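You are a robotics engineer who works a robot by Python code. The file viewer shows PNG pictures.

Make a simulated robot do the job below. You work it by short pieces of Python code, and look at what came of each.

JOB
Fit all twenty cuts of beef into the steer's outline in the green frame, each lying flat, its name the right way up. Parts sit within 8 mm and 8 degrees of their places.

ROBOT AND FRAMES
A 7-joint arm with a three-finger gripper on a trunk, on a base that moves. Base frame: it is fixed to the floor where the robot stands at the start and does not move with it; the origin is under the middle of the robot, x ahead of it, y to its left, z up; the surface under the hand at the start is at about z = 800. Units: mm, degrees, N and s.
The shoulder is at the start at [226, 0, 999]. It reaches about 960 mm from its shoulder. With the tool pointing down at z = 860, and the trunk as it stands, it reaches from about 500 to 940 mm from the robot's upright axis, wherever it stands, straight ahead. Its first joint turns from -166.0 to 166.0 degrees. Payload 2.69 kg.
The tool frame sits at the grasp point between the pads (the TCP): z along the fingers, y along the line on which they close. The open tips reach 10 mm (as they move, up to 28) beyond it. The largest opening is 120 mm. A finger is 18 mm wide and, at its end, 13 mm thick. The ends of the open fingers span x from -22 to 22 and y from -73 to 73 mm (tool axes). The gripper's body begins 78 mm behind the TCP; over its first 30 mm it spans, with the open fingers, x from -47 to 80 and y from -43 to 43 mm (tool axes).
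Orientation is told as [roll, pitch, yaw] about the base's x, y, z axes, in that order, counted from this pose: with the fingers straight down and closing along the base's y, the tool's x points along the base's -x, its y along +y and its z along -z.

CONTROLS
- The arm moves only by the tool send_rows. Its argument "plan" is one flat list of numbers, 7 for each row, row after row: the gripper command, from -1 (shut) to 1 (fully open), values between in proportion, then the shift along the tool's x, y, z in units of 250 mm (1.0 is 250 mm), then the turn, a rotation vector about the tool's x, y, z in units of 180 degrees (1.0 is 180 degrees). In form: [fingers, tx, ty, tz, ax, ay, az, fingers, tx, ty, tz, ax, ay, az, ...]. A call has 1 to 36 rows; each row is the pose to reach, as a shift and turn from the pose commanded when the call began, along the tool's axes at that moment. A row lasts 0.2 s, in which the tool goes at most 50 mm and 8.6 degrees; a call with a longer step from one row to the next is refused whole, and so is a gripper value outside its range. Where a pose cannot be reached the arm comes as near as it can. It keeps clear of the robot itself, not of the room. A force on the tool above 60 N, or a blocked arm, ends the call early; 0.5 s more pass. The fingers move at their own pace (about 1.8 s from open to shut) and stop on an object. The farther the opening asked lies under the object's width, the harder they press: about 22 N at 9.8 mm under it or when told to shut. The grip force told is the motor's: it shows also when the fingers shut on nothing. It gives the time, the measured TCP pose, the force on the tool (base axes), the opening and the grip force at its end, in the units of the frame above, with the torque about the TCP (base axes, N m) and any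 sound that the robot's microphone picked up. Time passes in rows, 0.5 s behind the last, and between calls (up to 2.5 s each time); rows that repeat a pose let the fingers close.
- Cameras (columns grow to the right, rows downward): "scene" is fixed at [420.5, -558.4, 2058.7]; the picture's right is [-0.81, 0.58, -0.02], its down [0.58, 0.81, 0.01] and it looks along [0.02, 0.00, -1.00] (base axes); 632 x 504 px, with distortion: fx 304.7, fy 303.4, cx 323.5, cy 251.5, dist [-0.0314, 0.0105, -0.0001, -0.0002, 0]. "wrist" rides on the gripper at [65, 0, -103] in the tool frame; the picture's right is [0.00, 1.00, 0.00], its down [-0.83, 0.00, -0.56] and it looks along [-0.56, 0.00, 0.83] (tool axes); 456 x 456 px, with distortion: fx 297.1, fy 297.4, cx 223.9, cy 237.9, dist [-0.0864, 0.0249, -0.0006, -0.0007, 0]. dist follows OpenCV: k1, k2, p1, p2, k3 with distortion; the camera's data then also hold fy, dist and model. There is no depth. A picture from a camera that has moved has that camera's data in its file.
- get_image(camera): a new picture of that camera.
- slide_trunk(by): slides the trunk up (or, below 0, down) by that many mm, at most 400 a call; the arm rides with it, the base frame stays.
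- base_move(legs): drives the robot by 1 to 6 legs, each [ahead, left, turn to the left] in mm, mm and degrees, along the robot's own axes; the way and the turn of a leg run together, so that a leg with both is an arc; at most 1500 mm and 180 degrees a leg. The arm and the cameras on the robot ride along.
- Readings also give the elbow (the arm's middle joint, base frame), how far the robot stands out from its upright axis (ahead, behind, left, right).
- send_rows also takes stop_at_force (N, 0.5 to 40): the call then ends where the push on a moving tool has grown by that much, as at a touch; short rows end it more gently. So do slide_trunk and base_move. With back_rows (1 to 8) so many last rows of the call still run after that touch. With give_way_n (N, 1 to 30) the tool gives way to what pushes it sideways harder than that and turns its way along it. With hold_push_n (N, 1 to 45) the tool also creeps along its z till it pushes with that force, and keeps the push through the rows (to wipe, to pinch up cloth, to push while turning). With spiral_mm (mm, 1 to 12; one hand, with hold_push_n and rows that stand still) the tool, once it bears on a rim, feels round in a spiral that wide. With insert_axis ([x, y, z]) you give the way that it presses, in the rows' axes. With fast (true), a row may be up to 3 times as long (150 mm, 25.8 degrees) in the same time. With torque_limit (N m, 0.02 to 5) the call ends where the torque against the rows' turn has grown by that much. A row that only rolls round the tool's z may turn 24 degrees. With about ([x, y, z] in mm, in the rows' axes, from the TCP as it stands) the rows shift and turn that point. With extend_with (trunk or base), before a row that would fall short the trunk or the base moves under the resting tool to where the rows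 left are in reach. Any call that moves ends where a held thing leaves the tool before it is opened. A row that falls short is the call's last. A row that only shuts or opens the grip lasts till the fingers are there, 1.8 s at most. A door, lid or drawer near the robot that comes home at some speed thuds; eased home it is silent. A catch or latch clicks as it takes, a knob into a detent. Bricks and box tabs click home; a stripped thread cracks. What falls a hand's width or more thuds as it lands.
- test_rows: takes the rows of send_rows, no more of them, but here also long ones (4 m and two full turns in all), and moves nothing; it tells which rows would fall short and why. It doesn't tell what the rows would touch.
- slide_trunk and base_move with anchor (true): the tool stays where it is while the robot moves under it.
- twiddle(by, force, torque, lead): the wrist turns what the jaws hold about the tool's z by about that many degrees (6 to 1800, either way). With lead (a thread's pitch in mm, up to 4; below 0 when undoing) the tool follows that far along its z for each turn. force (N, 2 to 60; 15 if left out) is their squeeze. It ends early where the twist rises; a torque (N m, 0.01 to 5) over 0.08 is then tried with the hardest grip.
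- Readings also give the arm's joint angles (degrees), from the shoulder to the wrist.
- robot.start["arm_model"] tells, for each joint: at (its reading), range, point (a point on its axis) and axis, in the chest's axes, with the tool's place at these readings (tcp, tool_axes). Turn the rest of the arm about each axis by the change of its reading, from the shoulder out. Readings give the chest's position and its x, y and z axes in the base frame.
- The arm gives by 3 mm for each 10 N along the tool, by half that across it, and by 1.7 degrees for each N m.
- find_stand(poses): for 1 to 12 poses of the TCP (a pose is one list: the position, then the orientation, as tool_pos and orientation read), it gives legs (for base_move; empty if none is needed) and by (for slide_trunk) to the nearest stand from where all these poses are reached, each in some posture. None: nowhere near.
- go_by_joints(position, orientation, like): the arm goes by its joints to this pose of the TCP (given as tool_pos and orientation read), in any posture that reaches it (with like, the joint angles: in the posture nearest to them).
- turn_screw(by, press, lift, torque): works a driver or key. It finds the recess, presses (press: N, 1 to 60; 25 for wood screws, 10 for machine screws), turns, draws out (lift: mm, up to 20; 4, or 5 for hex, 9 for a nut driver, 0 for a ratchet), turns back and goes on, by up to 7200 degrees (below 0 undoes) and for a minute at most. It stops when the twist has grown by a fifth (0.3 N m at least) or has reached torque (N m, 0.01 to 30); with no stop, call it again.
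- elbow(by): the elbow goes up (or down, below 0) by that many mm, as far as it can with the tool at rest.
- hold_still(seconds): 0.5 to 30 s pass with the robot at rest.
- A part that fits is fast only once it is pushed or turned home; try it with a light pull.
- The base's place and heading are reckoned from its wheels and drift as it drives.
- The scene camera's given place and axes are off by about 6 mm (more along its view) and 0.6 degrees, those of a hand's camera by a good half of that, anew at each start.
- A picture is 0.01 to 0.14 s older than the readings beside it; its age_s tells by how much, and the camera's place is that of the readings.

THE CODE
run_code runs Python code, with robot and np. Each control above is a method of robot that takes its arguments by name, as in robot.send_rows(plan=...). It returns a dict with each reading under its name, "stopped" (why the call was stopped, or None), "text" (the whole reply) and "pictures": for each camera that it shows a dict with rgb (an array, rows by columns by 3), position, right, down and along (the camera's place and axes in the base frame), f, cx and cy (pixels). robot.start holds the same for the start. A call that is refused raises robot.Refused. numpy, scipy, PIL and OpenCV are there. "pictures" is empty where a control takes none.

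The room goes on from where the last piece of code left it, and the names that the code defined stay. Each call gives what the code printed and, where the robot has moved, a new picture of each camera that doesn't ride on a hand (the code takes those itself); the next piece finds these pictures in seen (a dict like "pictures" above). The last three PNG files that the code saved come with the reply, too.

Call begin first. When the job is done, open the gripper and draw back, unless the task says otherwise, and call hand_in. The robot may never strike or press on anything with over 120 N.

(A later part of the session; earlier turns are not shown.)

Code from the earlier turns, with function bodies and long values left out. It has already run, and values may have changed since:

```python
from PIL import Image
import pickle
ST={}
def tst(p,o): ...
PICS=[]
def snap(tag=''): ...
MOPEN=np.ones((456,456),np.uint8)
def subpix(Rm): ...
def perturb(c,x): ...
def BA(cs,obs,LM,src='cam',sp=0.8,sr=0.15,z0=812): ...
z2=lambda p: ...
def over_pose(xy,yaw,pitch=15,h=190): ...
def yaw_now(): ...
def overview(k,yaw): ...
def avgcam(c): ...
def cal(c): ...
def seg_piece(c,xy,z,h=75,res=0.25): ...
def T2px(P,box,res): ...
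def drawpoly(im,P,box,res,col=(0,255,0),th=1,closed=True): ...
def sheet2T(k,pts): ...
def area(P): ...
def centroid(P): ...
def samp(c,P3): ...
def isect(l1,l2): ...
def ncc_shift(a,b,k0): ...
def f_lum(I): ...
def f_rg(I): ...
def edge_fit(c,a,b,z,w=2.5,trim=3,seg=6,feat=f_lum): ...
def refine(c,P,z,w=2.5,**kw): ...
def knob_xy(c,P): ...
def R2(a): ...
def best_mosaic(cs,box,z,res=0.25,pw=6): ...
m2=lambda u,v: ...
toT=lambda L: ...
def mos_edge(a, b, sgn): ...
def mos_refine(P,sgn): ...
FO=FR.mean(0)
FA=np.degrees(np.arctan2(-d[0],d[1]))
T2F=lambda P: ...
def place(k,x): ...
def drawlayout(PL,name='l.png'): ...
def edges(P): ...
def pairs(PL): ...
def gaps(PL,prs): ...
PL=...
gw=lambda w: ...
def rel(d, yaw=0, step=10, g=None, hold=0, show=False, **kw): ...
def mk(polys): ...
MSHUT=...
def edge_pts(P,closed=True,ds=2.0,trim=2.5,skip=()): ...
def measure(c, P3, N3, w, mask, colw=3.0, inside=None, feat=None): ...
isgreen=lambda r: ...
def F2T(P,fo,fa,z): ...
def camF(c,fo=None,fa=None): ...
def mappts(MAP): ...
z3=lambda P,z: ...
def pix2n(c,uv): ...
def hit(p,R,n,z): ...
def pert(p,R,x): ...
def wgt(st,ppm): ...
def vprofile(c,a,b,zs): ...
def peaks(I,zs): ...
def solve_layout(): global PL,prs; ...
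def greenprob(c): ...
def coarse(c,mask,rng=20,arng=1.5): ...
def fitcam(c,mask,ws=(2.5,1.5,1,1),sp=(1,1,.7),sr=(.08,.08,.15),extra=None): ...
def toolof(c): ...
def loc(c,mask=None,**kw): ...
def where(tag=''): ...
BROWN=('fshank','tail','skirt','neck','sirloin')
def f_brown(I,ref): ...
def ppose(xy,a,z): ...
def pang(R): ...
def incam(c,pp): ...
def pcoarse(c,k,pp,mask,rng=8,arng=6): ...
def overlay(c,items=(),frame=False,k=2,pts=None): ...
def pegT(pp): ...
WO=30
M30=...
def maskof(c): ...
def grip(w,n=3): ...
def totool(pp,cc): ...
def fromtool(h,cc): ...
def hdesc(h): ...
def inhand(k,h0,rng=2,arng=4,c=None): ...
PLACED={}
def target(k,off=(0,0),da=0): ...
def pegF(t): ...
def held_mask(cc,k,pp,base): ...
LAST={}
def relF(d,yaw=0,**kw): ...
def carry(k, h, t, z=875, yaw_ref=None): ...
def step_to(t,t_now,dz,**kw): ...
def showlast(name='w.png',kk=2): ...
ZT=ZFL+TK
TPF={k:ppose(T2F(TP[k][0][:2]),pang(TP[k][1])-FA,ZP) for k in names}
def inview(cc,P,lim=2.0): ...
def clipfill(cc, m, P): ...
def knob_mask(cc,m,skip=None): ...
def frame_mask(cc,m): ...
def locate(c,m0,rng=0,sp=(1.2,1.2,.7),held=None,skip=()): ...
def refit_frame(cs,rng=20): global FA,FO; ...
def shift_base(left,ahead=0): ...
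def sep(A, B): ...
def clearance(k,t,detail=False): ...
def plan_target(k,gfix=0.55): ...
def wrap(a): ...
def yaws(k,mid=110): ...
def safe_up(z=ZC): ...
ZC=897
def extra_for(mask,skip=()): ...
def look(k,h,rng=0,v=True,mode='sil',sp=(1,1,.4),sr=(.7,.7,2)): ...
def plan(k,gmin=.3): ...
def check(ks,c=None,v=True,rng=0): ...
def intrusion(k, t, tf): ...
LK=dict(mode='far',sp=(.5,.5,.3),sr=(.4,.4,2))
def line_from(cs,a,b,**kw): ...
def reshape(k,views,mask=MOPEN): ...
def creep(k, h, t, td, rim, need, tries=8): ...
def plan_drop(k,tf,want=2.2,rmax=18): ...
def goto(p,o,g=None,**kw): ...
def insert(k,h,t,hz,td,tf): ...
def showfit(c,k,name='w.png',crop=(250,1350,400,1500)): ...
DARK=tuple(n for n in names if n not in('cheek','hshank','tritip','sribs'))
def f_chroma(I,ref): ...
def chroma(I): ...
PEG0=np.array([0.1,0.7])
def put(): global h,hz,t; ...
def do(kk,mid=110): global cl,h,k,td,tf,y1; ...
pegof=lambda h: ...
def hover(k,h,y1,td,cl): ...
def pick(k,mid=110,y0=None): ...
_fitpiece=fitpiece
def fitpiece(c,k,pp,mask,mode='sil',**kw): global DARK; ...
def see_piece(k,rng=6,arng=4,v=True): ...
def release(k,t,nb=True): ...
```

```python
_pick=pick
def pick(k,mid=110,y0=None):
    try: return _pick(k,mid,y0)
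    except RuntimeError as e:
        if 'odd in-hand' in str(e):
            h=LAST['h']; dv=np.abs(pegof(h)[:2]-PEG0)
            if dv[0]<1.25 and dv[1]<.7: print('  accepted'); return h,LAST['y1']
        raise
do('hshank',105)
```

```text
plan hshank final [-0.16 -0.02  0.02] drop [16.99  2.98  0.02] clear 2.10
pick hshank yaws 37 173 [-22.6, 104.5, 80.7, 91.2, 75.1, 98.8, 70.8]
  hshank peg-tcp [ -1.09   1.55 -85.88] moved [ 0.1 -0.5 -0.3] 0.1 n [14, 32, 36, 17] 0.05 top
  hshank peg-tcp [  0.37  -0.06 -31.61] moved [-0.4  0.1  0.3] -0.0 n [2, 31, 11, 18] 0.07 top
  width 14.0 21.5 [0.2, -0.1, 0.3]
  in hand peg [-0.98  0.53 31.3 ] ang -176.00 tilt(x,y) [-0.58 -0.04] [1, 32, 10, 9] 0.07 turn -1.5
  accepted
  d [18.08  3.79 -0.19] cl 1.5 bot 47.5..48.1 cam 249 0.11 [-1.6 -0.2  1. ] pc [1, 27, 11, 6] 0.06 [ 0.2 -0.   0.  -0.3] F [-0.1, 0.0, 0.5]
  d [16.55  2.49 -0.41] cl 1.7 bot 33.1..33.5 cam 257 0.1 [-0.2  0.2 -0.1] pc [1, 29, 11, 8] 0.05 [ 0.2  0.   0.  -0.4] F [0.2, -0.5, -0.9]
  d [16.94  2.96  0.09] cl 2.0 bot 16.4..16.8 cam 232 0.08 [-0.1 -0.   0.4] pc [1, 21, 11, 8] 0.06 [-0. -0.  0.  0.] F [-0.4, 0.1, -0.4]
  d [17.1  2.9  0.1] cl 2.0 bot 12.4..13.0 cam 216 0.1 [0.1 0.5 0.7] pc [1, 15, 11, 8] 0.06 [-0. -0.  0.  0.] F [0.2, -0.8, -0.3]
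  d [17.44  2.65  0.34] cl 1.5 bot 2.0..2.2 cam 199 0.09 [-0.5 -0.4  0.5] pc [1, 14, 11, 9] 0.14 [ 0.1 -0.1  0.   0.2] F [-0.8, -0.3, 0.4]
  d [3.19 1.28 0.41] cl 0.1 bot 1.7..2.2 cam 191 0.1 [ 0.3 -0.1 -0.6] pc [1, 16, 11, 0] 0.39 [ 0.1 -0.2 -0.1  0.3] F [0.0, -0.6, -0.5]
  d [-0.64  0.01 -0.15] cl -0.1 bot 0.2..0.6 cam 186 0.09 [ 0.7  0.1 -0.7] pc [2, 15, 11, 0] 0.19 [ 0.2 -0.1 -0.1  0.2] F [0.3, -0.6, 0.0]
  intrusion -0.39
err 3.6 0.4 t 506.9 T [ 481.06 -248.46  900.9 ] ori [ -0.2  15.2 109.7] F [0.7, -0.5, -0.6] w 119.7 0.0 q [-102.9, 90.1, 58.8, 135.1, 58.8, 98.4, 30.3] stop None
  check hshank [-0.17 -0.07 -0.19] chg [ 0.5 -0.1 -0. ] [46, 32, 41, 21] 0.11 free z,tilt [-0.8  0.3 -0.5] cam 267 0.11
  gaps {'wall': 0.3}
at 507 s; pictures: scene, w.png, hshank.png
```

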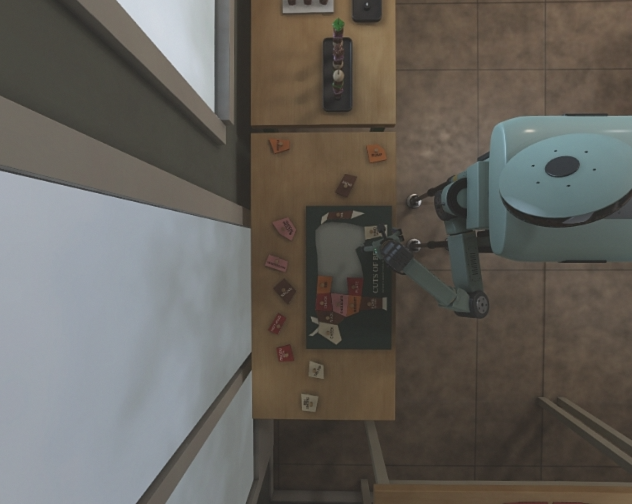

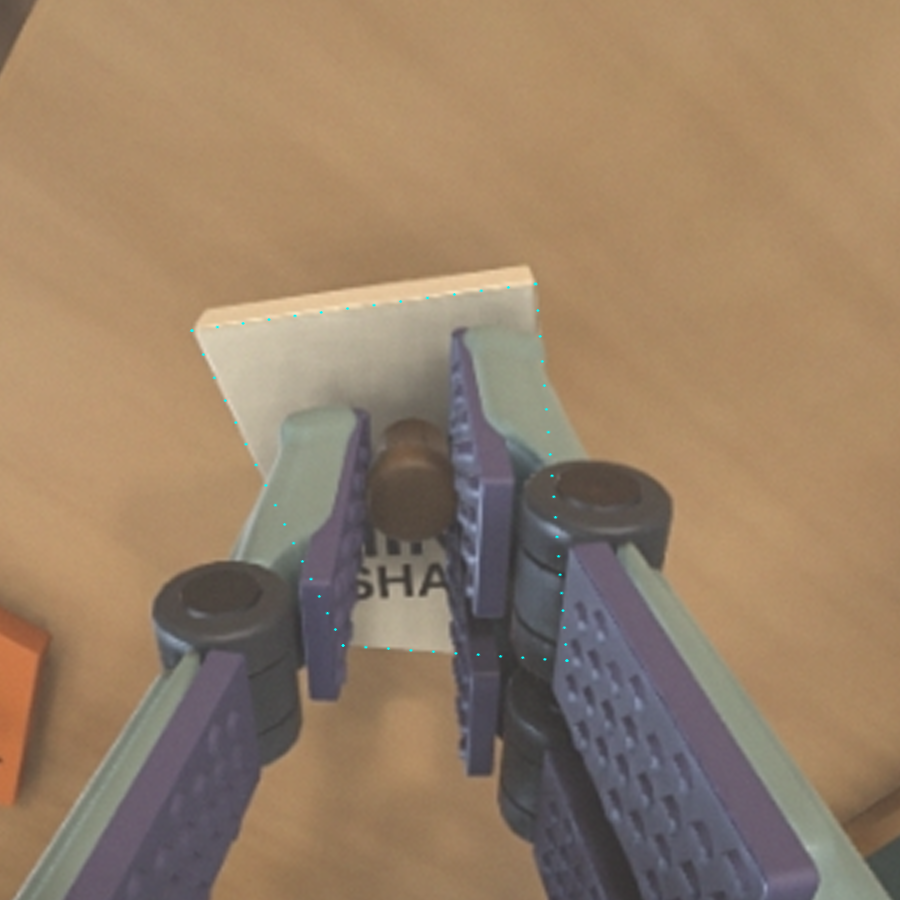

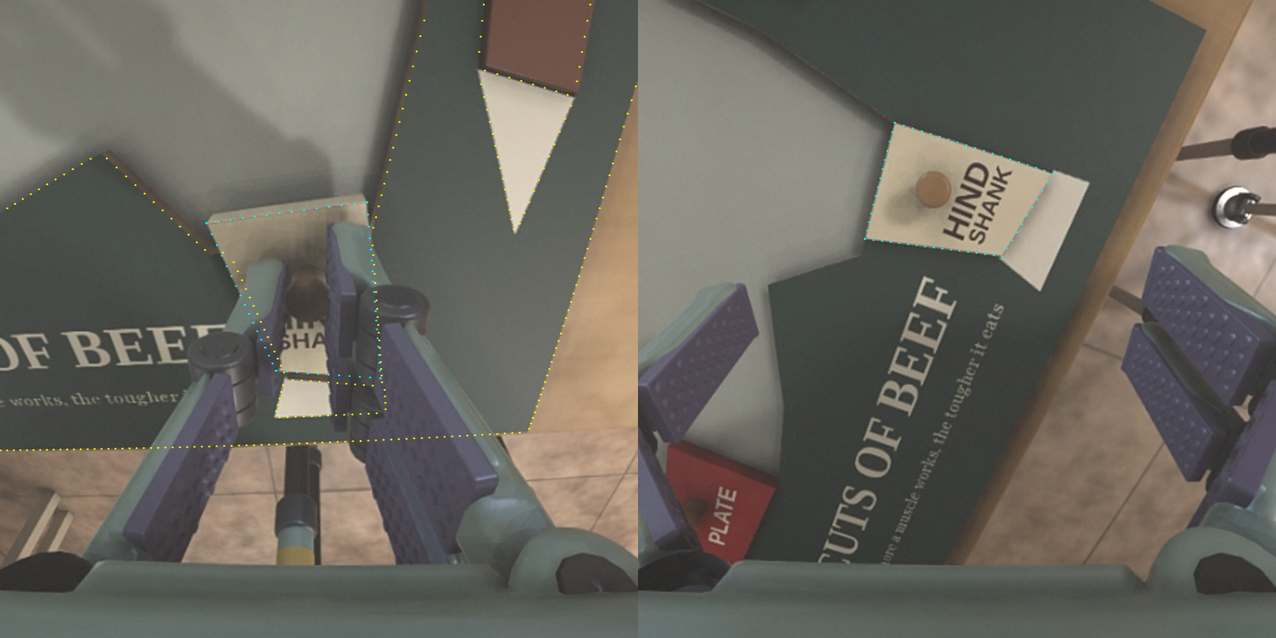

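```python
do('bround',110); do('rump',110)
```

```text
plan bround final [-0.56 -0.04 -0.12] drop [ 5.24  1.57 -0.12] clear 3.06
pick bround yaws 125 95 [-39.1, 105.6, 87.0, 61.0, 77.7, 100.0, 30.6]
  bround peg-tcp [  0.97   0.7  -87.44] moved [0.7 0.6 0.3] -0.0 n [29, 15, 14, 43, 35] 0.06 top
  bround peg-tcp [  0.89   0.66 -30.42] moved [-0.7 -0.6  0.5] 0.1 n [19, 14, 11, 43, 25] 0.05 top
  width 13.8 22.2 [0.2, 0.2, -0.1]
  in hand peg [ 0.    1.   30.53] ang -96.18 tilt(x,y) [0.01 0.02] [9, 4, 18, 43, 23] 0.09 turn 0.3
  d [5.56 1.31 0.01] cl 2.9 bot 48.4..49.1 cam 435 0.24 [-0.4  0.8 -0.5] pc [9, 4, 19, 43, 26] 0.05 [ 0.2 -0.1 -0.  -0. ] F [0.4, 0.0, -0.9]
  d [5.41 1.3  0.09] cl 3.0 bot 32.6..33.5 cam 376 0.2 [0.1 0.9 0.5] pc [9, 4, 19, 42, 26] 0.06 [ 0.2 -0.3  0.   0. ] F [0.2, -0.3, -0.7]
  d [ 4.63  2.86 -0.35] cl 1.7 bot 15.5..16.2 cam 284 0.19 [ 0.2  0.  -0.6] pc [9, 0, 18, 42, 26] 0.12 [-0.1  0.6  0.   0.1] F [-0.5, -0.6, -0.2]
  d [ 4.6   1.9  -0.34] cl 2.4 bot 12.9..13.6 cam 285 0.18 [ 0.3 -0.4 -0.5] pc [9, 0, 18, 43, 25] 0.13 [-0.1  0.7 -0.   0.2] F [-0.3, -0.5, -0.7]
  d [5.85 0.2  0.06] cl 1.9 bot 1.6..2.4 cam 246 0.18 [-0.2  0.3 -0.7] pc [9, 4, 18, 0, 26] 0.04 [-0.   0.1  0.1  0. ] F [-0.2, -0.3, -0.3]
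  d [ 1.44  1.72 -0.45] cl 0.6 bot 1.3..1.9 cam 239 0.18 [ 0.3  0.6 -0.2] pc [9, 4, 18, 0, 26] 0.04 [0.  0.1 0.  0.1] F [0.5, -0.7, -0.8]
  d [ 0.38 -0.36  0.05] cl 0.6 bot 0.8..1.6 cam 234 0.16 [ 0.2 -0.5  0.2] pc [9, 4, 18, 0, 26] 0.03 [ 0.   0.1 -0.   0.1] F [0.5, 0.4, -0.5]
  d [-0.65 -0.32  0.06] cl 0.2 bot 0.4..1.3 cam 249 0.16 [ 0.  -0.2  0.4] pc [9, 4, 18, 0, 26] 0.03 [ 0.   0.1 -0.1  0.1] F [0.1, 0.6, -0.1]
  intrusion 0.04
  check bround [-0.87 -0.23 -0.56] chg [-0.2  0.1 -0.6] [35, 30, 38, 43, 35] 0.13 free z,tilt [ 0.1  1.7 -1.1] cam 322 0.17
  check hshank [-0.54 -0.19 -0.34] chg [-0.4 -0.1 -0.2] [46, 32, 41, 1] 0.15 free z,tilt [-0.8  0.  -0.8] cam 322 0.17
  gaps {'wall': 0.2, 'hshank': 0.6}
plan rump final [ 0.17 -0.14  0.04] drop [-2.53  2.26  0.04] clear 3.09
pick rump yaws 67 153 [-27.7, 111.6, 70.8, 127.1, 61.3, 91.0, 8.3]
  rump peg-tcp [  0.46   0.75 -86.94] moved [ 0.  -0.6  0.4] 0.1 n [17, 8, 21, 27, 31] 0.09 top
  rump peg-tcp [ -0.38   0.03 -30.8 ] moved [-0.2 -0.3  0.6] 0.1 n [15, 0, 11, 27, 20] 0.1 top
  width 14.2 22.2 [-0.2, 0.2, -0.5]
  in hand peg [-0.5   0.62 30.66] ang -155.53 tilt(x,y) [0.27 0.17] [7, 16, 13, 27, 15] 0.07 turn -1.4
err 3.6 0.5 t 550.5 T [ 693.22 -280.11  897.4 ] ori [ -0.4   0.  154.1] F [-0.7, -0.4, -1.2] w 14.2 22.2 q [-66.5, 109.6, 80.7, 102.0, 69.2, 94.7, -13.2] stop None
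  d [-2.38  5.65  0.53] cl 2.8 bot 47.5..48.3 cam 487 0.18 [ 0.2  0.1 -0.2] pc [7, 1, 11, 16, 3] 0.08 [ 0.1  0.1 -0.1  0.2] F [-0.7, -0.4, -1.2]
  d [-2.03  1.6   0.04] cl 2.5 bot 32.8..33.7 cam 478 0.16 [0.8 0.4 0.1] pc [7, 4, 9, 5, 7] 0.08 [ 0.3 -0.1  0.1  0.2] F [0.3, 0.5, -0.2]
  d [-2.61  1.23  0.08] cl 2.0 bot 16.2..16.8 cam 389 0.14 [-0.2 -0.8 -0.4] pc [7, 3, 0, 0, 14] 0.12 [ 0.  -0.2 -0.   0. ] F [0.5, -0.7, -0.2]
  d [-3.55  1.17  0.1 ] cl 1.9 bot 12.7..13.4 cam 395 0.14 [-0.1  0.1 -0.4] pc [7, 2, 0, 0, 14] 0.17 [ 0.  -0.2  0.   0.1] F [-0.3, 0.0, -0.5]
  d [-2.91  1.72 -0.04] cl 2.6 bot 1.8..2.5 cam 297 0.11 [ 0.5 -0.  -0.1] pc [7, 0, 0, 0, 14] 0.05 [-0.  -0.1 -0.  -0.1] F [-0.3, -0.3, -0.5]
  d [0.37 0.35 0.08] cl 0.4 bot 0.3..1.0 cam 334 0.1 [-0.   0.7  0.2] pc [7, 0, 0, 0, 14] 0.05 [ 0.  -0.2 -0.   0. ] F [-0.7, -0.2, -0.5]
  d [ 0.32  0.33 -0.08] cl 0.4 bot 0.4..1.0 cam 323 0.11 [-0.   0.6  0.2] pc [7, 0, 0, 0, 12] 0.06 [-0.  -0.1 -0.  -0.1] F [0.6, -0.1, -0.7]
  d [ 0.33  0.31 -0.01] cl 0.4 bot 0.4..1.0 cam 322 0.11 [-0.1  0.6  0.2] pc [7, 0, 0, 0, 14] 0.05 [-0.  -0.1 -0.  -0. ] F [0.5, -1.2, 0.2]
  intrusion 0.45
err 3.6 0.2 t 566.4 T [ 656.81 -266.86  901.5 ] ori [  0.   15.  153.5] F [0.5, 0.5, 0.6] w 119.7 0.0 q [-82.0, 104.3, 72.5, 117.2, 72.7, 83.9, -13.7] stop None
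  check rump [ 0.14 -0.05 -0.24] chg [-0.2 -0.4 -0.2] [44, 23, 21, 22, 44] 0.11 free z,tilt [ 0.4 -0.3 -1.2] cam 452 0.16
  gaps {'wall': 0.5}
at 566 s; pictures: scene, bround.png, rump.png
```

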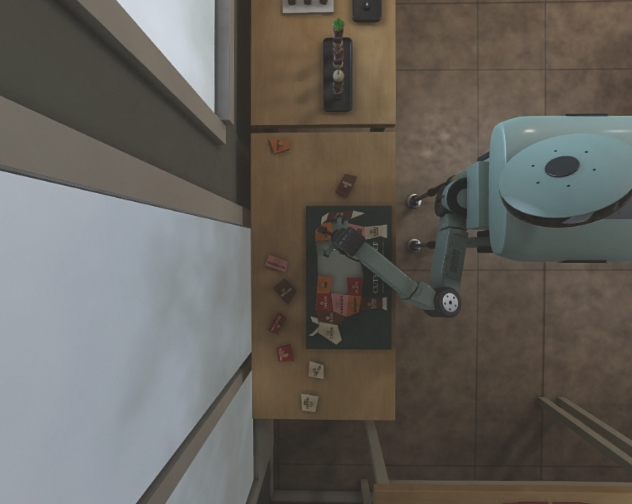

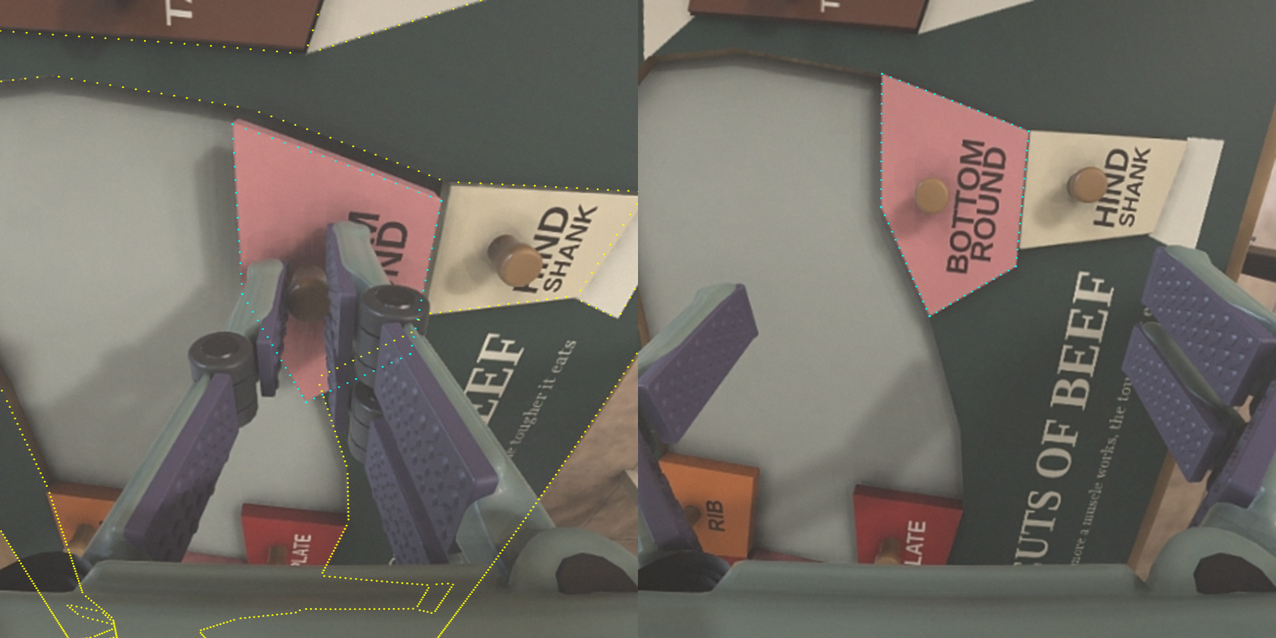

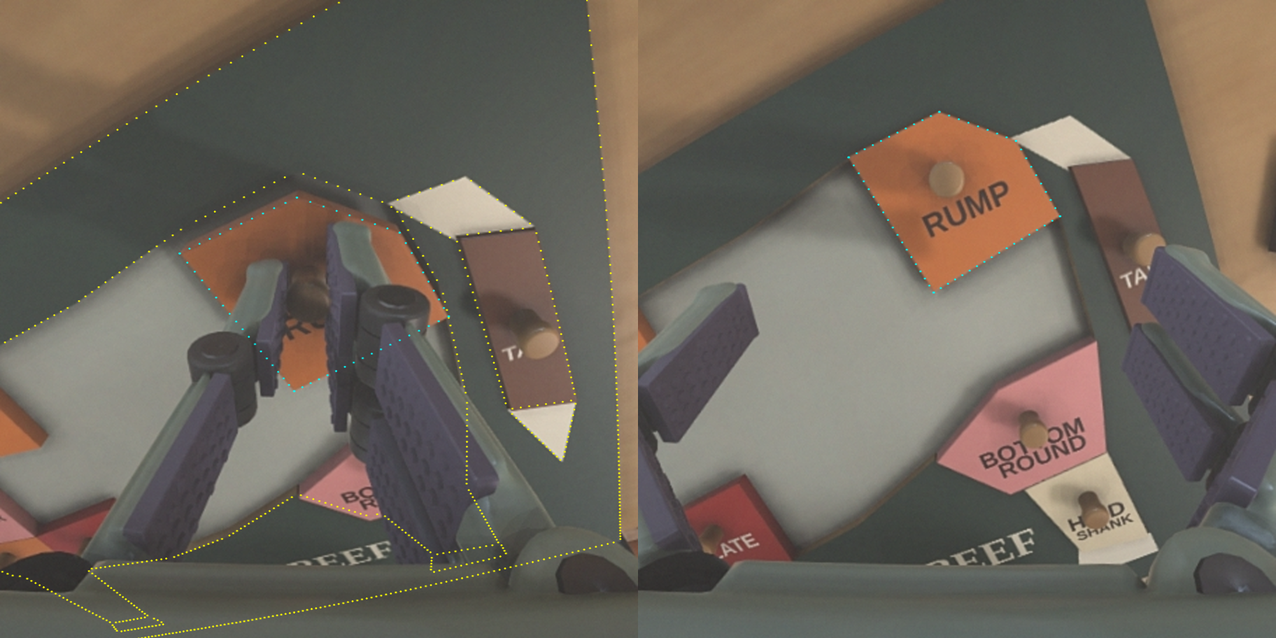

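```python
plan_target.__defaults__=(0.9,)
do('skirt',110)
plan_target.__defaults__=(0.7,)
do('flank',115)
```

```text
plan skirt final [-0.14  1.21 -0.24] drop [ 2.81 -1.04 -0.24] clear 3.09
pick skirt yaws 144 76 [-51.6, 109.1, 73.4, 120.0, 64.9, 94.1, -37.2]
  skirt peg-tcp [  2.09  -0.47 -86.25] moved [-0.5 -1.2 -0.3] -0.0 n [27, 31, 54, 8] 0.13 top
  skirt peg-tcp [ -2.55   1.09 -29.39] moved [-1.  -0.2 -0.1] -0.1 n [0, 20, 54, 8] 0.08 sil
  width 13.6 22.2 [0.0, 0.4, 0.3]
  in hand peg [-0.12  0.71 29.96] ang -77.77 tilt(x,y) [-0.31  0.4 ] [12, 31, 32, 21] 0.19 turn -0.1
err 3.2 0.2 t 579.2 T [ 592.72 -124.71  896.5 ] ori [ 0.1 -0.1 76. ] F [-0.1, 0.0, -0.5] w 13.6 21.8 q [-91.4, 103.4, 74.3, 108.6, 72.1, 100.2, 82.0] stop None
  d [3.13 2.25 0.08] cl -0.3 bot 47.4..48.1 cam 301 0.13 [ 0.7 -1.6  0.8] pc [6, 31, 53, 22] 0.09 [-0.1 -0.3 -0.2  0.4] F [-0.1, 0.0, -0.5]
  d [ 3.11 -2.53  0.26] cl 2.9 bot 32.6..33.2 cam 250 0.13 [0.6 0.1 0.9] pc [6, 31, 54, 22] 0.08 [-0.1 -0.3 -0.1  0.5] F [-0.2, -0.4, 0.4]
  d [ 1.77 -1.16 -0.36] cl 2.1 bot 15.6..16.3 cam 176 0.13 [0.5 0.3 0.1] pc [3, 30, 54, 22] 0.1 [ 0.  -0.  -0.  -0.1] F [-0.3, 0.8, 0.5]
  d [ 2.9  -0.96 -0.32] cl 2.9 bot 14.0..14.7 cam 172 0.13 [ 0.5  0.2 -0. ] pc [4, 24, 54, 22] 0.15 [ 0. -0. -0. -0.] F [0.3, -0.1, 0.0]
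  d [ 2.97 -2.02 -0.38] cl 2.9 bot 10.2..10.9 cam 177 0.13 [-0.2  0.2  0.1] pc [3, 28, 54, 22] 0.15 [ 0.1 -0.1 -0.1 -0.1] F [0.6, 0.6, 0.0]
  d [ 2.85 -1.2  -0.34] cl 3.1 bot 2.1..2.8 cam 157 0.14 [-0.3  0.9 -0.4] pc [6, 26, 0, 22] 0.17 [ 0.1 -0.2 -0.3 -0. ] F [0.6, 0.9, -0.6]
  d [-0.75  1.64 -0.4 ] cl 0.2 bot 0.7..1.3 cam 165 0.13 [ 0.8  0.  -0. ] pc [6, 29, 0, 21] 0.11 [ 0.1  0.2 -0.1 -0.1] F [1.8, -2.1, -0.1]
  d [-0.8   1.81 -0.41] cl 0.1 bot -0.3..0.6 cam 166 0.12 [ 0.6 -0.  -0.8] pc [7, 30, 0, 21] 0.14 [ 0.   0.3 -0.1 -0.1] F [1.0, -0.7, 1.0]
  d [ 0.08  1.77 -0.28] cl 0.4 bot 0.7..1.5 cam 166 0.1 [0.1 0.5 0.4] pc [6, 31, 0, 21] 0.11 [-0.   0.4  0.   0. ] F [-0.5, -0.4, 0.0]
  d [0.   0.51 0.34] cl 0.7 bot -0.2..0.5 cam 163 0.12 [-0.3  0.1  0.2] pc [6, 30, 0, 22] 0.11 [-0.  -0.1 -0.2  0.1] F [-0.2, 1.0, 0.9]
  d [ 0.08  0.35 -0.23] cl 0.8 bot -0.3..0.3 cam 158 0.15 [0.1 0.3 0.5] pc [7, 30, 0, 22] 0.11 [ 0.  -0.2 -0.3  0.1] F [0.7, -1.1, 0.2]
  d [-0.81  1.66 -0.4 ] cl 0.1 bot -0.1..0.7 cam 173 0.14 [ 0.1 -0.2  0.1] pc [7, 30, 0, 21] 0.11 [-0.   0.2 -0.  -0.1] F [0.5, -1.1, 0.3]
  intrusion 0.56
  check skirt [-0.82  1.63 -0.58] chg [-0.  -0.  -0.2] [26, 29, 44, 26] 0.37 free z,tilt [ 1.4 -0.8 -0.2] cam 387 0.19
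  check plate [-0.31  0.5   0.04] chg [-0.1 -0.3  0. ] [0, 45, 22, 45] 0.1 free z,tilt [ 0.3 -0.3 -0.6] cam 387 0.19
  gaps {'wall': 0.1, 'plate': 0.3}
plan flank final [-0.87  2.22 -0.26] drop [ 2.83 -0.48 -0.26] clear 3.04
pick flank yaws 205 25 [5.5, 107.9, 102.4, 33.8, 70.0, 98.4, -64.9]
  flank peg-tcp [  1.96   1.88 -85.98] moved [ 0.3  0.5 -0.5] -0.0 n [36, 15, 40, 41] 0.07 top
  flank peg-tcp [ -0.19  -0.62 -31.33] moved [ 0.9 -0.9 -0.3] 0.1 n [10, 13, 23, 41] 0.09 top
  width 13.3 21.9 [-0.2, -0.6, 0.1]
  in hand peg [ 0.04  0.55 30.68] ang -25.83 tilt(x,y) [-0.44 -0.28] [15, 5, 20, 41] 0.05 turn 0.7
  d [ 2.78 -2.07  0.34] cl 2.4 bot 46.2..47.1 cam 205 0.31 [-2.2  1.9 -0. ] pc [19, 0, 20, 35] 0.05 [-0.   0.1 -0.   0.1] F [0.2, -0.9, 0.0]
  d [ 2.34 -0.41 -0.38] cl 2.6 bot 33.2..34.3 cam 196 0.13 [ 0.5 -0.3 -0.5] pc [19, 0, 20, 36] 0.06 [-0.2  0.   0.1  0.1] F [0.3, -0.1, -0.3]
  d [ 4.    0.2  -0.33] cl 2.3 bot 15.9..16.8 cam 198 0.15 [0.1 0.1 0.7] pc [19, 0, 20, 40] 0.09 [-0.2 -0.   0.  -0. ] F [0.4, 0.4, -1.1]
  d [ 1.57 -0.38 -0.35] cl 1.9 bot 12.8..13.7 cam 182 0.12 [-0.   0.3 -0.1] pc [19, 0, 20, 41] 0.09 [-0.3 -0.1  0.  -0. ] F [-0.2, 0.0, -0.5]
  d [ 3.31 -0.5  -0.32] cl 3.1 bot 2.0..2.8 cam 168 0.12 [-0.1 -0.2 -0.4] pc [19, 0, 20, 0] 0.04 [ 0.1 -0.   0.  -0. ] F [-0.1, 0.0, 0.3]
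  d [-0.91  1.67 -0.28] cl 0.4 bot 0.5..1.3 cam 158 0.12 [-0.1 -0.3 -0.2] pc [19, 0, 20, 0] 0.03 [-0. -0. -0.  0.] F [-0.1, -0.5, -0.1]
  d [-0.72  2.11 -0.2 ] cl 0.7 bot 0.2..0.9 cam 157 0.13 [ 0.  -1.1  0.3] pc [19, 0, 20, 0] 0.03 [-0. -0. -0.  0.] F [-0.3, -0.6, -0.6]
  intrusion 0.18
  check flank [-0.91  2.27 -0.16] chg [-0.2  0.2  0. ] [39, 20, 54, 41] 0.05 free z,tilt [ 0.  -0.4  0.2] cam 375 0.23
  check skirt [-0.84  1.89 -0.06] chg [-0.   0.2  0.3] [58, 27, 0, 32] 0.13 free z,tilt [ 0.2 -1.2  0.7] cam 375 0.23
  gaps {'wall': 0.5, 'skirt': 1.0}
at 632 s; pictures: scene, skirt.png, flank.png
```

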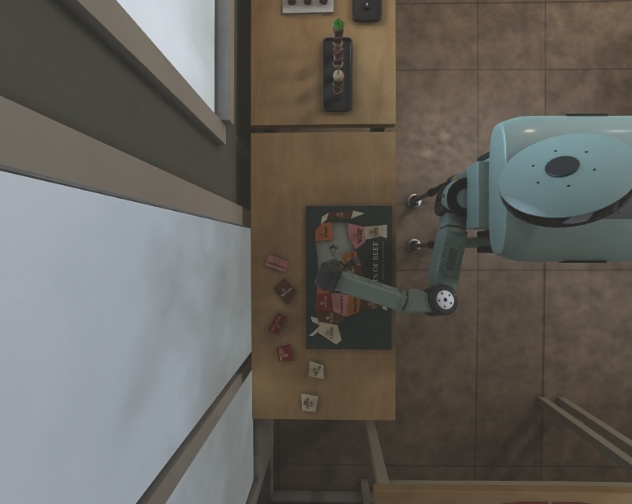

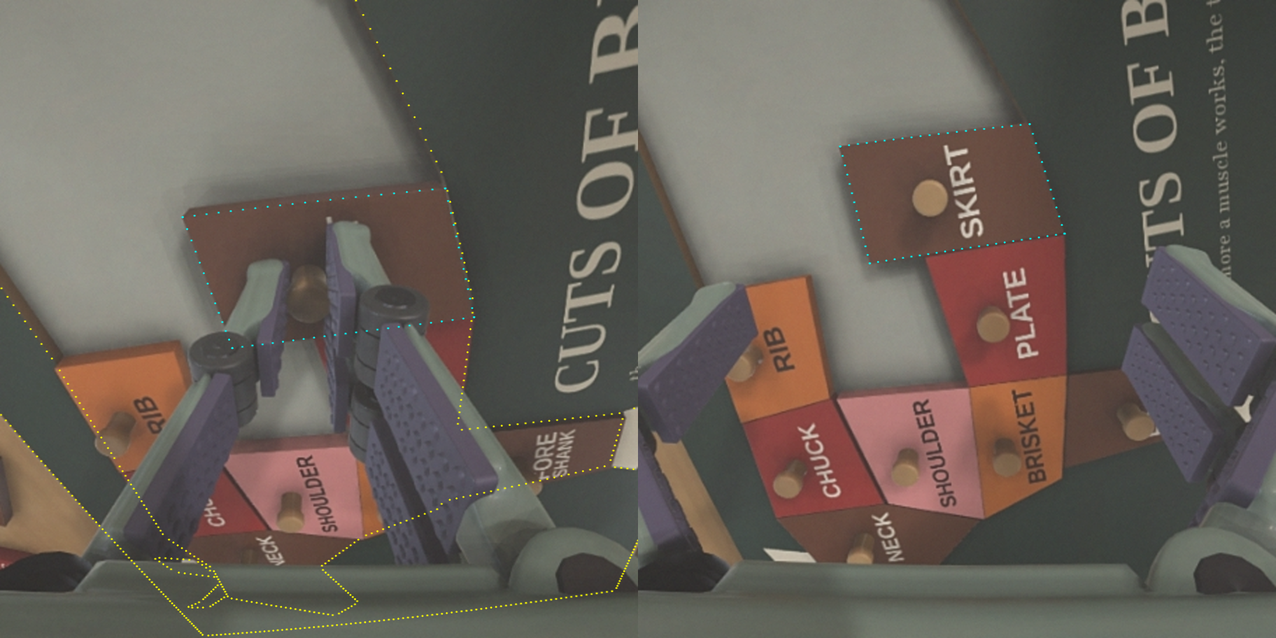

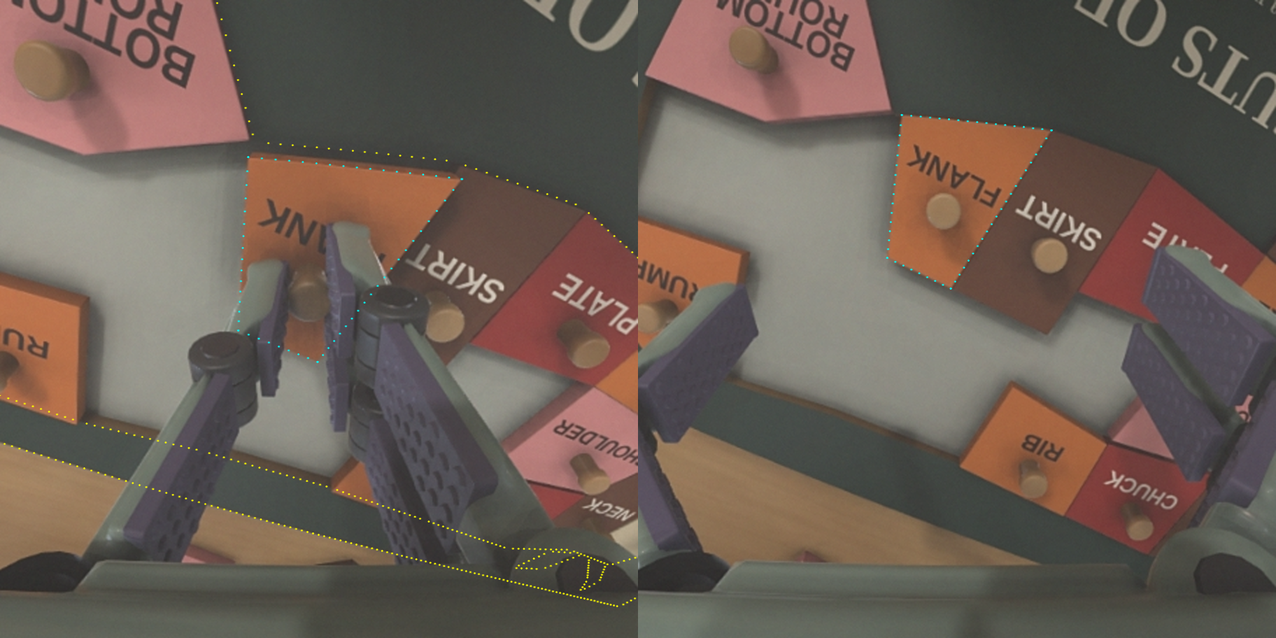

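```python
goto([640,-350,950],[0,0,100],g=1)
shift_base(420)
cs=[]
for p,o in[([620,-230,950],[0,0,100]),([620,-20,950],[0,0,100])]:
    goto(p,o,hold=3); cs.append(snap('reloc'))
cc=refit_frame(cs); Image.fromarray(overlay(cc,[(kk,ppose(t_,t_[2],ZT)) for kk,t_ in PLACED.items()],True)).save('w.png')
for kk in('sribs','tround'):
    tf_,td_,cl_=plan(kk); print(clearance(kk,td_,True))
```

```text
err 4.2 0.5 t 635.1 T [ 636.73 -351.67  947.9 ] ori [ 0.1 -0.5 99.9] F [0.8, 0.4, 0.0] w 119.2 0.1 q [-65.4, 113.5, 71.8, 110.0, 61.7, 98.0, 28.4] stop None
t 638.8 T [644.17  59.08 947.3 ] ori [ 0.  -0.4 99.6] F [0.0, -0.2, -0.6] w 119.2 0.0 q [-65.5, 113.5, 71.8, 110.1, 61.7, 98.0, 28.5] stop None
[27.8, 34.1, -37.2]
  n 550 0.25 ang -1.70 [590.76 -95.72] dz -0.3
  n 539 0.2 ang -1.95 [589.2  -95.61] dz -0.2
frame [590.2  -95.67] -1.8254241634189383
plan sribs final [0.05 0.98 0.1 ] drop [-0.1   1.13  0.1 ] clear 0.71
{'wall': 53.618156283192924, 'chuck': np.float64(1.272022807306791), 'brisket': np.float64(1.8086017774854408), 'shoulder': np.float64(0.7155433837800764), 'plate': np.float64(1.4917975772003638), 'rib': np.float64(1.767215275877387), 'skirt': np.float64(0.7112163170367773), 'flank': np.float64(53.95647889127561)}
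plan tround final [-0.54  0.18 -0.27] drop [-0.44  1.18 -0.27] clear 1.84
{'wall': 1.9113670379167595, 'tail': np.float64(13.996618470879417), 'bround': np.float64(1.8758185952189592), 'rump': np.float64(1.8399213306237776), 'flank': np.float64(59.61334862170741)}
at 643 s; pictures: scene, w.png
```

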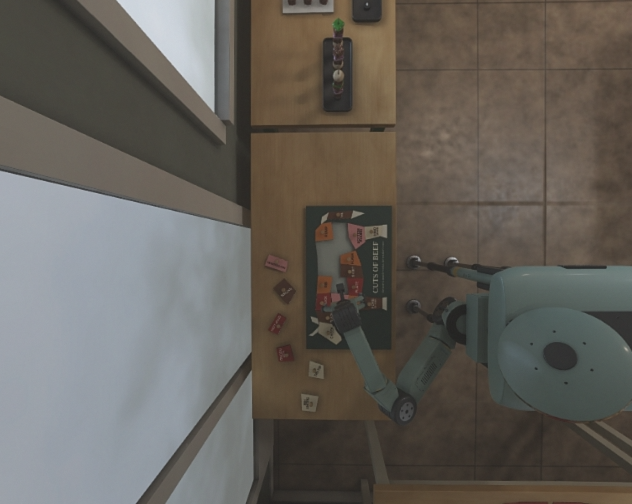

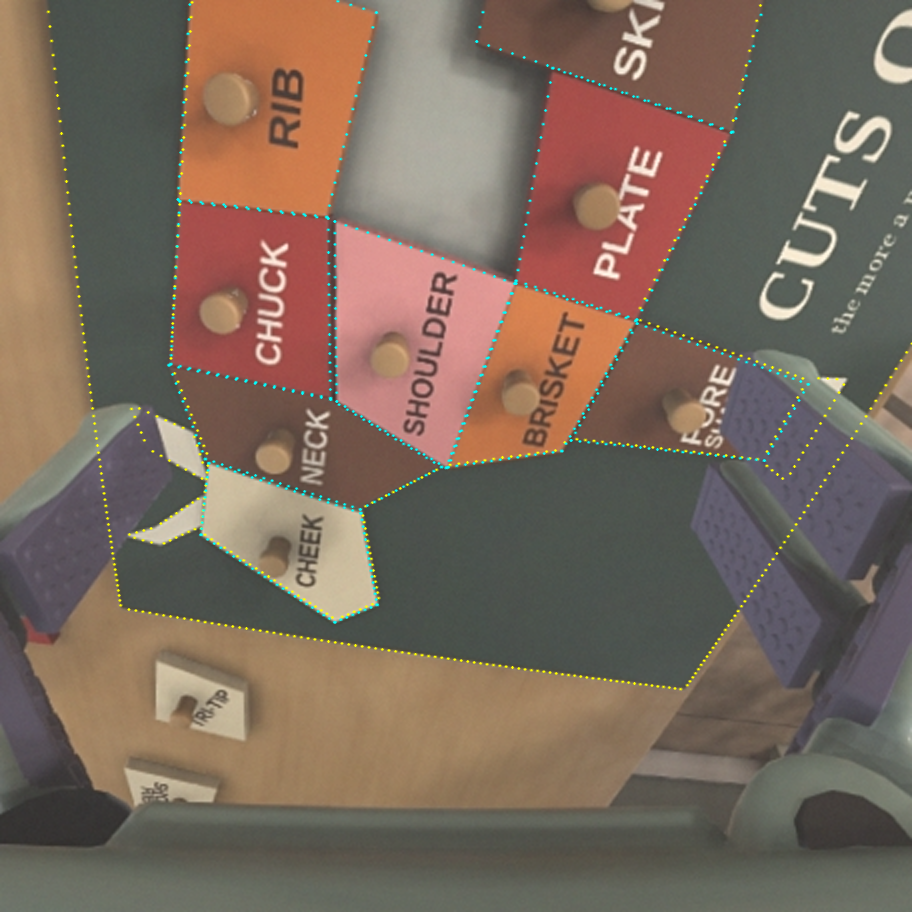

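```python
def regrip(kk,yaw):
    t=PLACED[kk]; p=F2T([pegF(t)],FO,FA,ZC)[0]; safe_up(ZC); goto(p,[0,0,yaw],g=gw(WO),hold=4)
    for zz,st in((58,10),(37,3),(30.8,1.5)):
        c=snap('regrip'); cc,inf,m=locate(c,M30,rng=4 if zz==58 else 0); tp,tR=toolof(cc); d=np.r_[pegF(t),ZT]-tp; print('  peg-tcp',d,inf['n'],round(inf['rms'],2))
        assert np.abs(d[:2]).max()<(8 if zz==58 else 3)
        r=relF([d[0],d[1],d[2]+zz],step=st,hold=1,stop_at_force=4); assert not r['stopped']
    c=snap('regrip'); cc,inf,m=locate(c,M30); h0=totool(ppose(t,t[2],ZT),cc); print('  before',hdesc(h0))
    grip(0); print('  width',ST['width'],ST['ft_force']); del PLACED[kk]
    return h0
k='skirt'; t0=PLACED[k].copy(); h=regrip(k,100)
t,hz=look(k,h,mode='far',sp=(1,1,.3),sr=(.3,.3,2)); h=LAST['h']; print(hdesc(h))
tf=PL[k]+[.1,-.3,-.2]
r=step_to(tf,t,.6,step=.4,stop_at_force=3,hold=1)
t,hz=look(k,h,**LK); showlast()
```

```text
peg-tcp [ -0.89   0.48 -79.4 ] 514 0.15
  peg-tcp [ -0.86   0.62 -57.43] 355 0.12
  peg-tcp [  1.01   0.53 -36.7 ] 273 0.12
  before peg [ 0.25  0.19 30.39] ang -102.16 tilt(x,y) [-0.05  0.34]
  width 13.7 [0.6, -1.8, 0.6]
  d [-0.68  1.72  0.28] cl 0.1 bot -0.0..0.2 cam 188 0.15 [ 0.9  0.8 -0.1] pc [2, 13, 0, 33] 0.07 [-0.3 -0.6  0.2  0.4] F [0.6, -1.8, 0.6]
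peg [ 0.72  0.63 30.18] ang -101.80 tilt(x,y) [-0.11  0.27]
  d [ 0.04  1.18 -0.51] cl 0.2 bot 0.0..0.5 cam 184 0.33 [ 0.9  1.4 -1.2] pc [2, 13, 0, 33] 0.06 [ 0.   0.   0.1 -0. ] F [0.9, 0.8, 0.1]
at 652 s; pictures: scene, w.png
```

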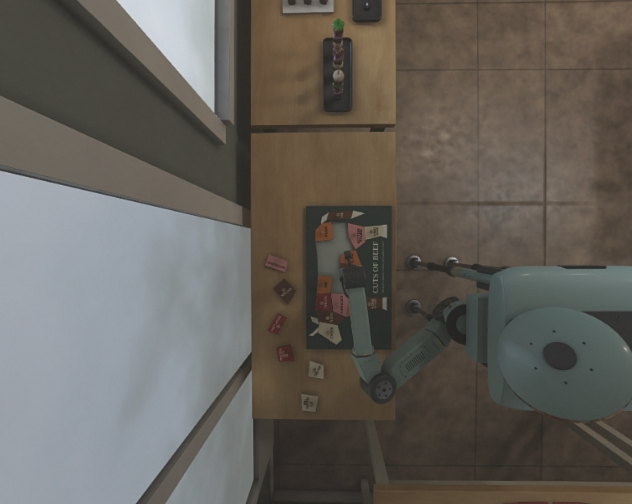

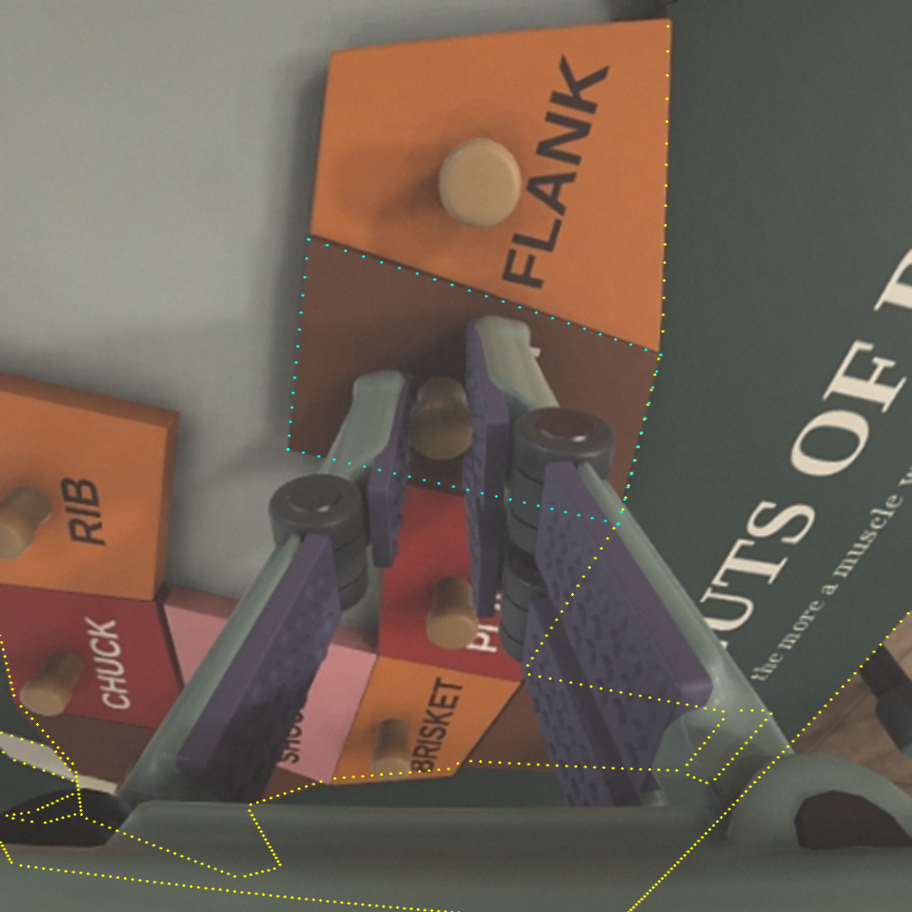

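```python
cc,inf,m=locate(LAST['c'],MSHUT,held=(k,h),skip=['flank']); pp=fromtool(h,cc); t=np.r_[pp[0][:2],pang(pp[1])]; print(t-PL[k],inf['n'],inf['rms'])
PLACED['flank']=PLACED['flank']+[.4,-1,0]
release(k,t)
c=PICS[-1]; cc,inf,m=locate(c,MOPEN,skip=['flank','skirt']); items=[]
for kk in('skirt','flank','plate'):
    t_=PLACED[kk]; pp,pi=fitpiece(cc,kk,ppose(t_,t_[2],ZT),m,ws=(1.5,1,.8,.8),sp=(1.5,1.5,.15),sr=(.1,.1,2),mode='far'); tn=np.r_[pp[0][:2],pang(pp[1])]; print(kk,tn-PL[kk],pi['ne'],pi['rms'],inf['rms']); items.append((kk,pp))
    if kk!='plate': PLACED[kk]=tn
Image.fromarray(overlay(cc,items,k=3)[:1000]).save('w.png')
tf_,td_,cl_=plan('sribs'); print(clearance('sribs',td_,True))
```

```text
[ 0.74 -1.4  -0.11] 136 0.1913675863233148
  check skirt [ 0.17  0.19 -0.36] chg [-0.6  1.6 -0.2] [41, 30, 54, 32] 0.27 free z,tilt [ 0.8 -1.  -2.2] cam 460 0.16
  check flank [-0.39  0.86 -0.93] chg [ 0.1 -0.4 -0.8] [24, 20, 0, 41] 0.07 free z,tilt [ 0.3 -0.5 -0.1] cam 460 0.16
  gaps {'wall': 0.8, 'plate': 1.7, 'flank': 0.4}
skirt [ 0.19  0.11 -0.36] [42, 30, 54, 32] 0.28 0.15463146567317085
flank [-0.38  0.76 -0.93] [24, 20, 0, 41] 0.07 0.15463146567317085
plate [-0.18  0.86 -0.2 ] [0, 45, 24, 45] 0.1 0.15463146567317085
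plan sribs final [0.07 0.19 0.28] drop [0.02 0.14 0.28] clear 1.34
{'wall': 53.72596514330144, 'chuck': np.float64(1.342934307964061), 'brisket': np.float64(1.9187694570378184), 'shoulder': np.float64(1.5871052004561035), 'plate': np.float64(1.3991683262982715), 'rib': np.float64(1.4221622398648948), 'flank': np.float64(54.44985239365205), 'skirt': np.float64(1.3578709598988037)}
at 658 s; pictures: scene, w.png
```

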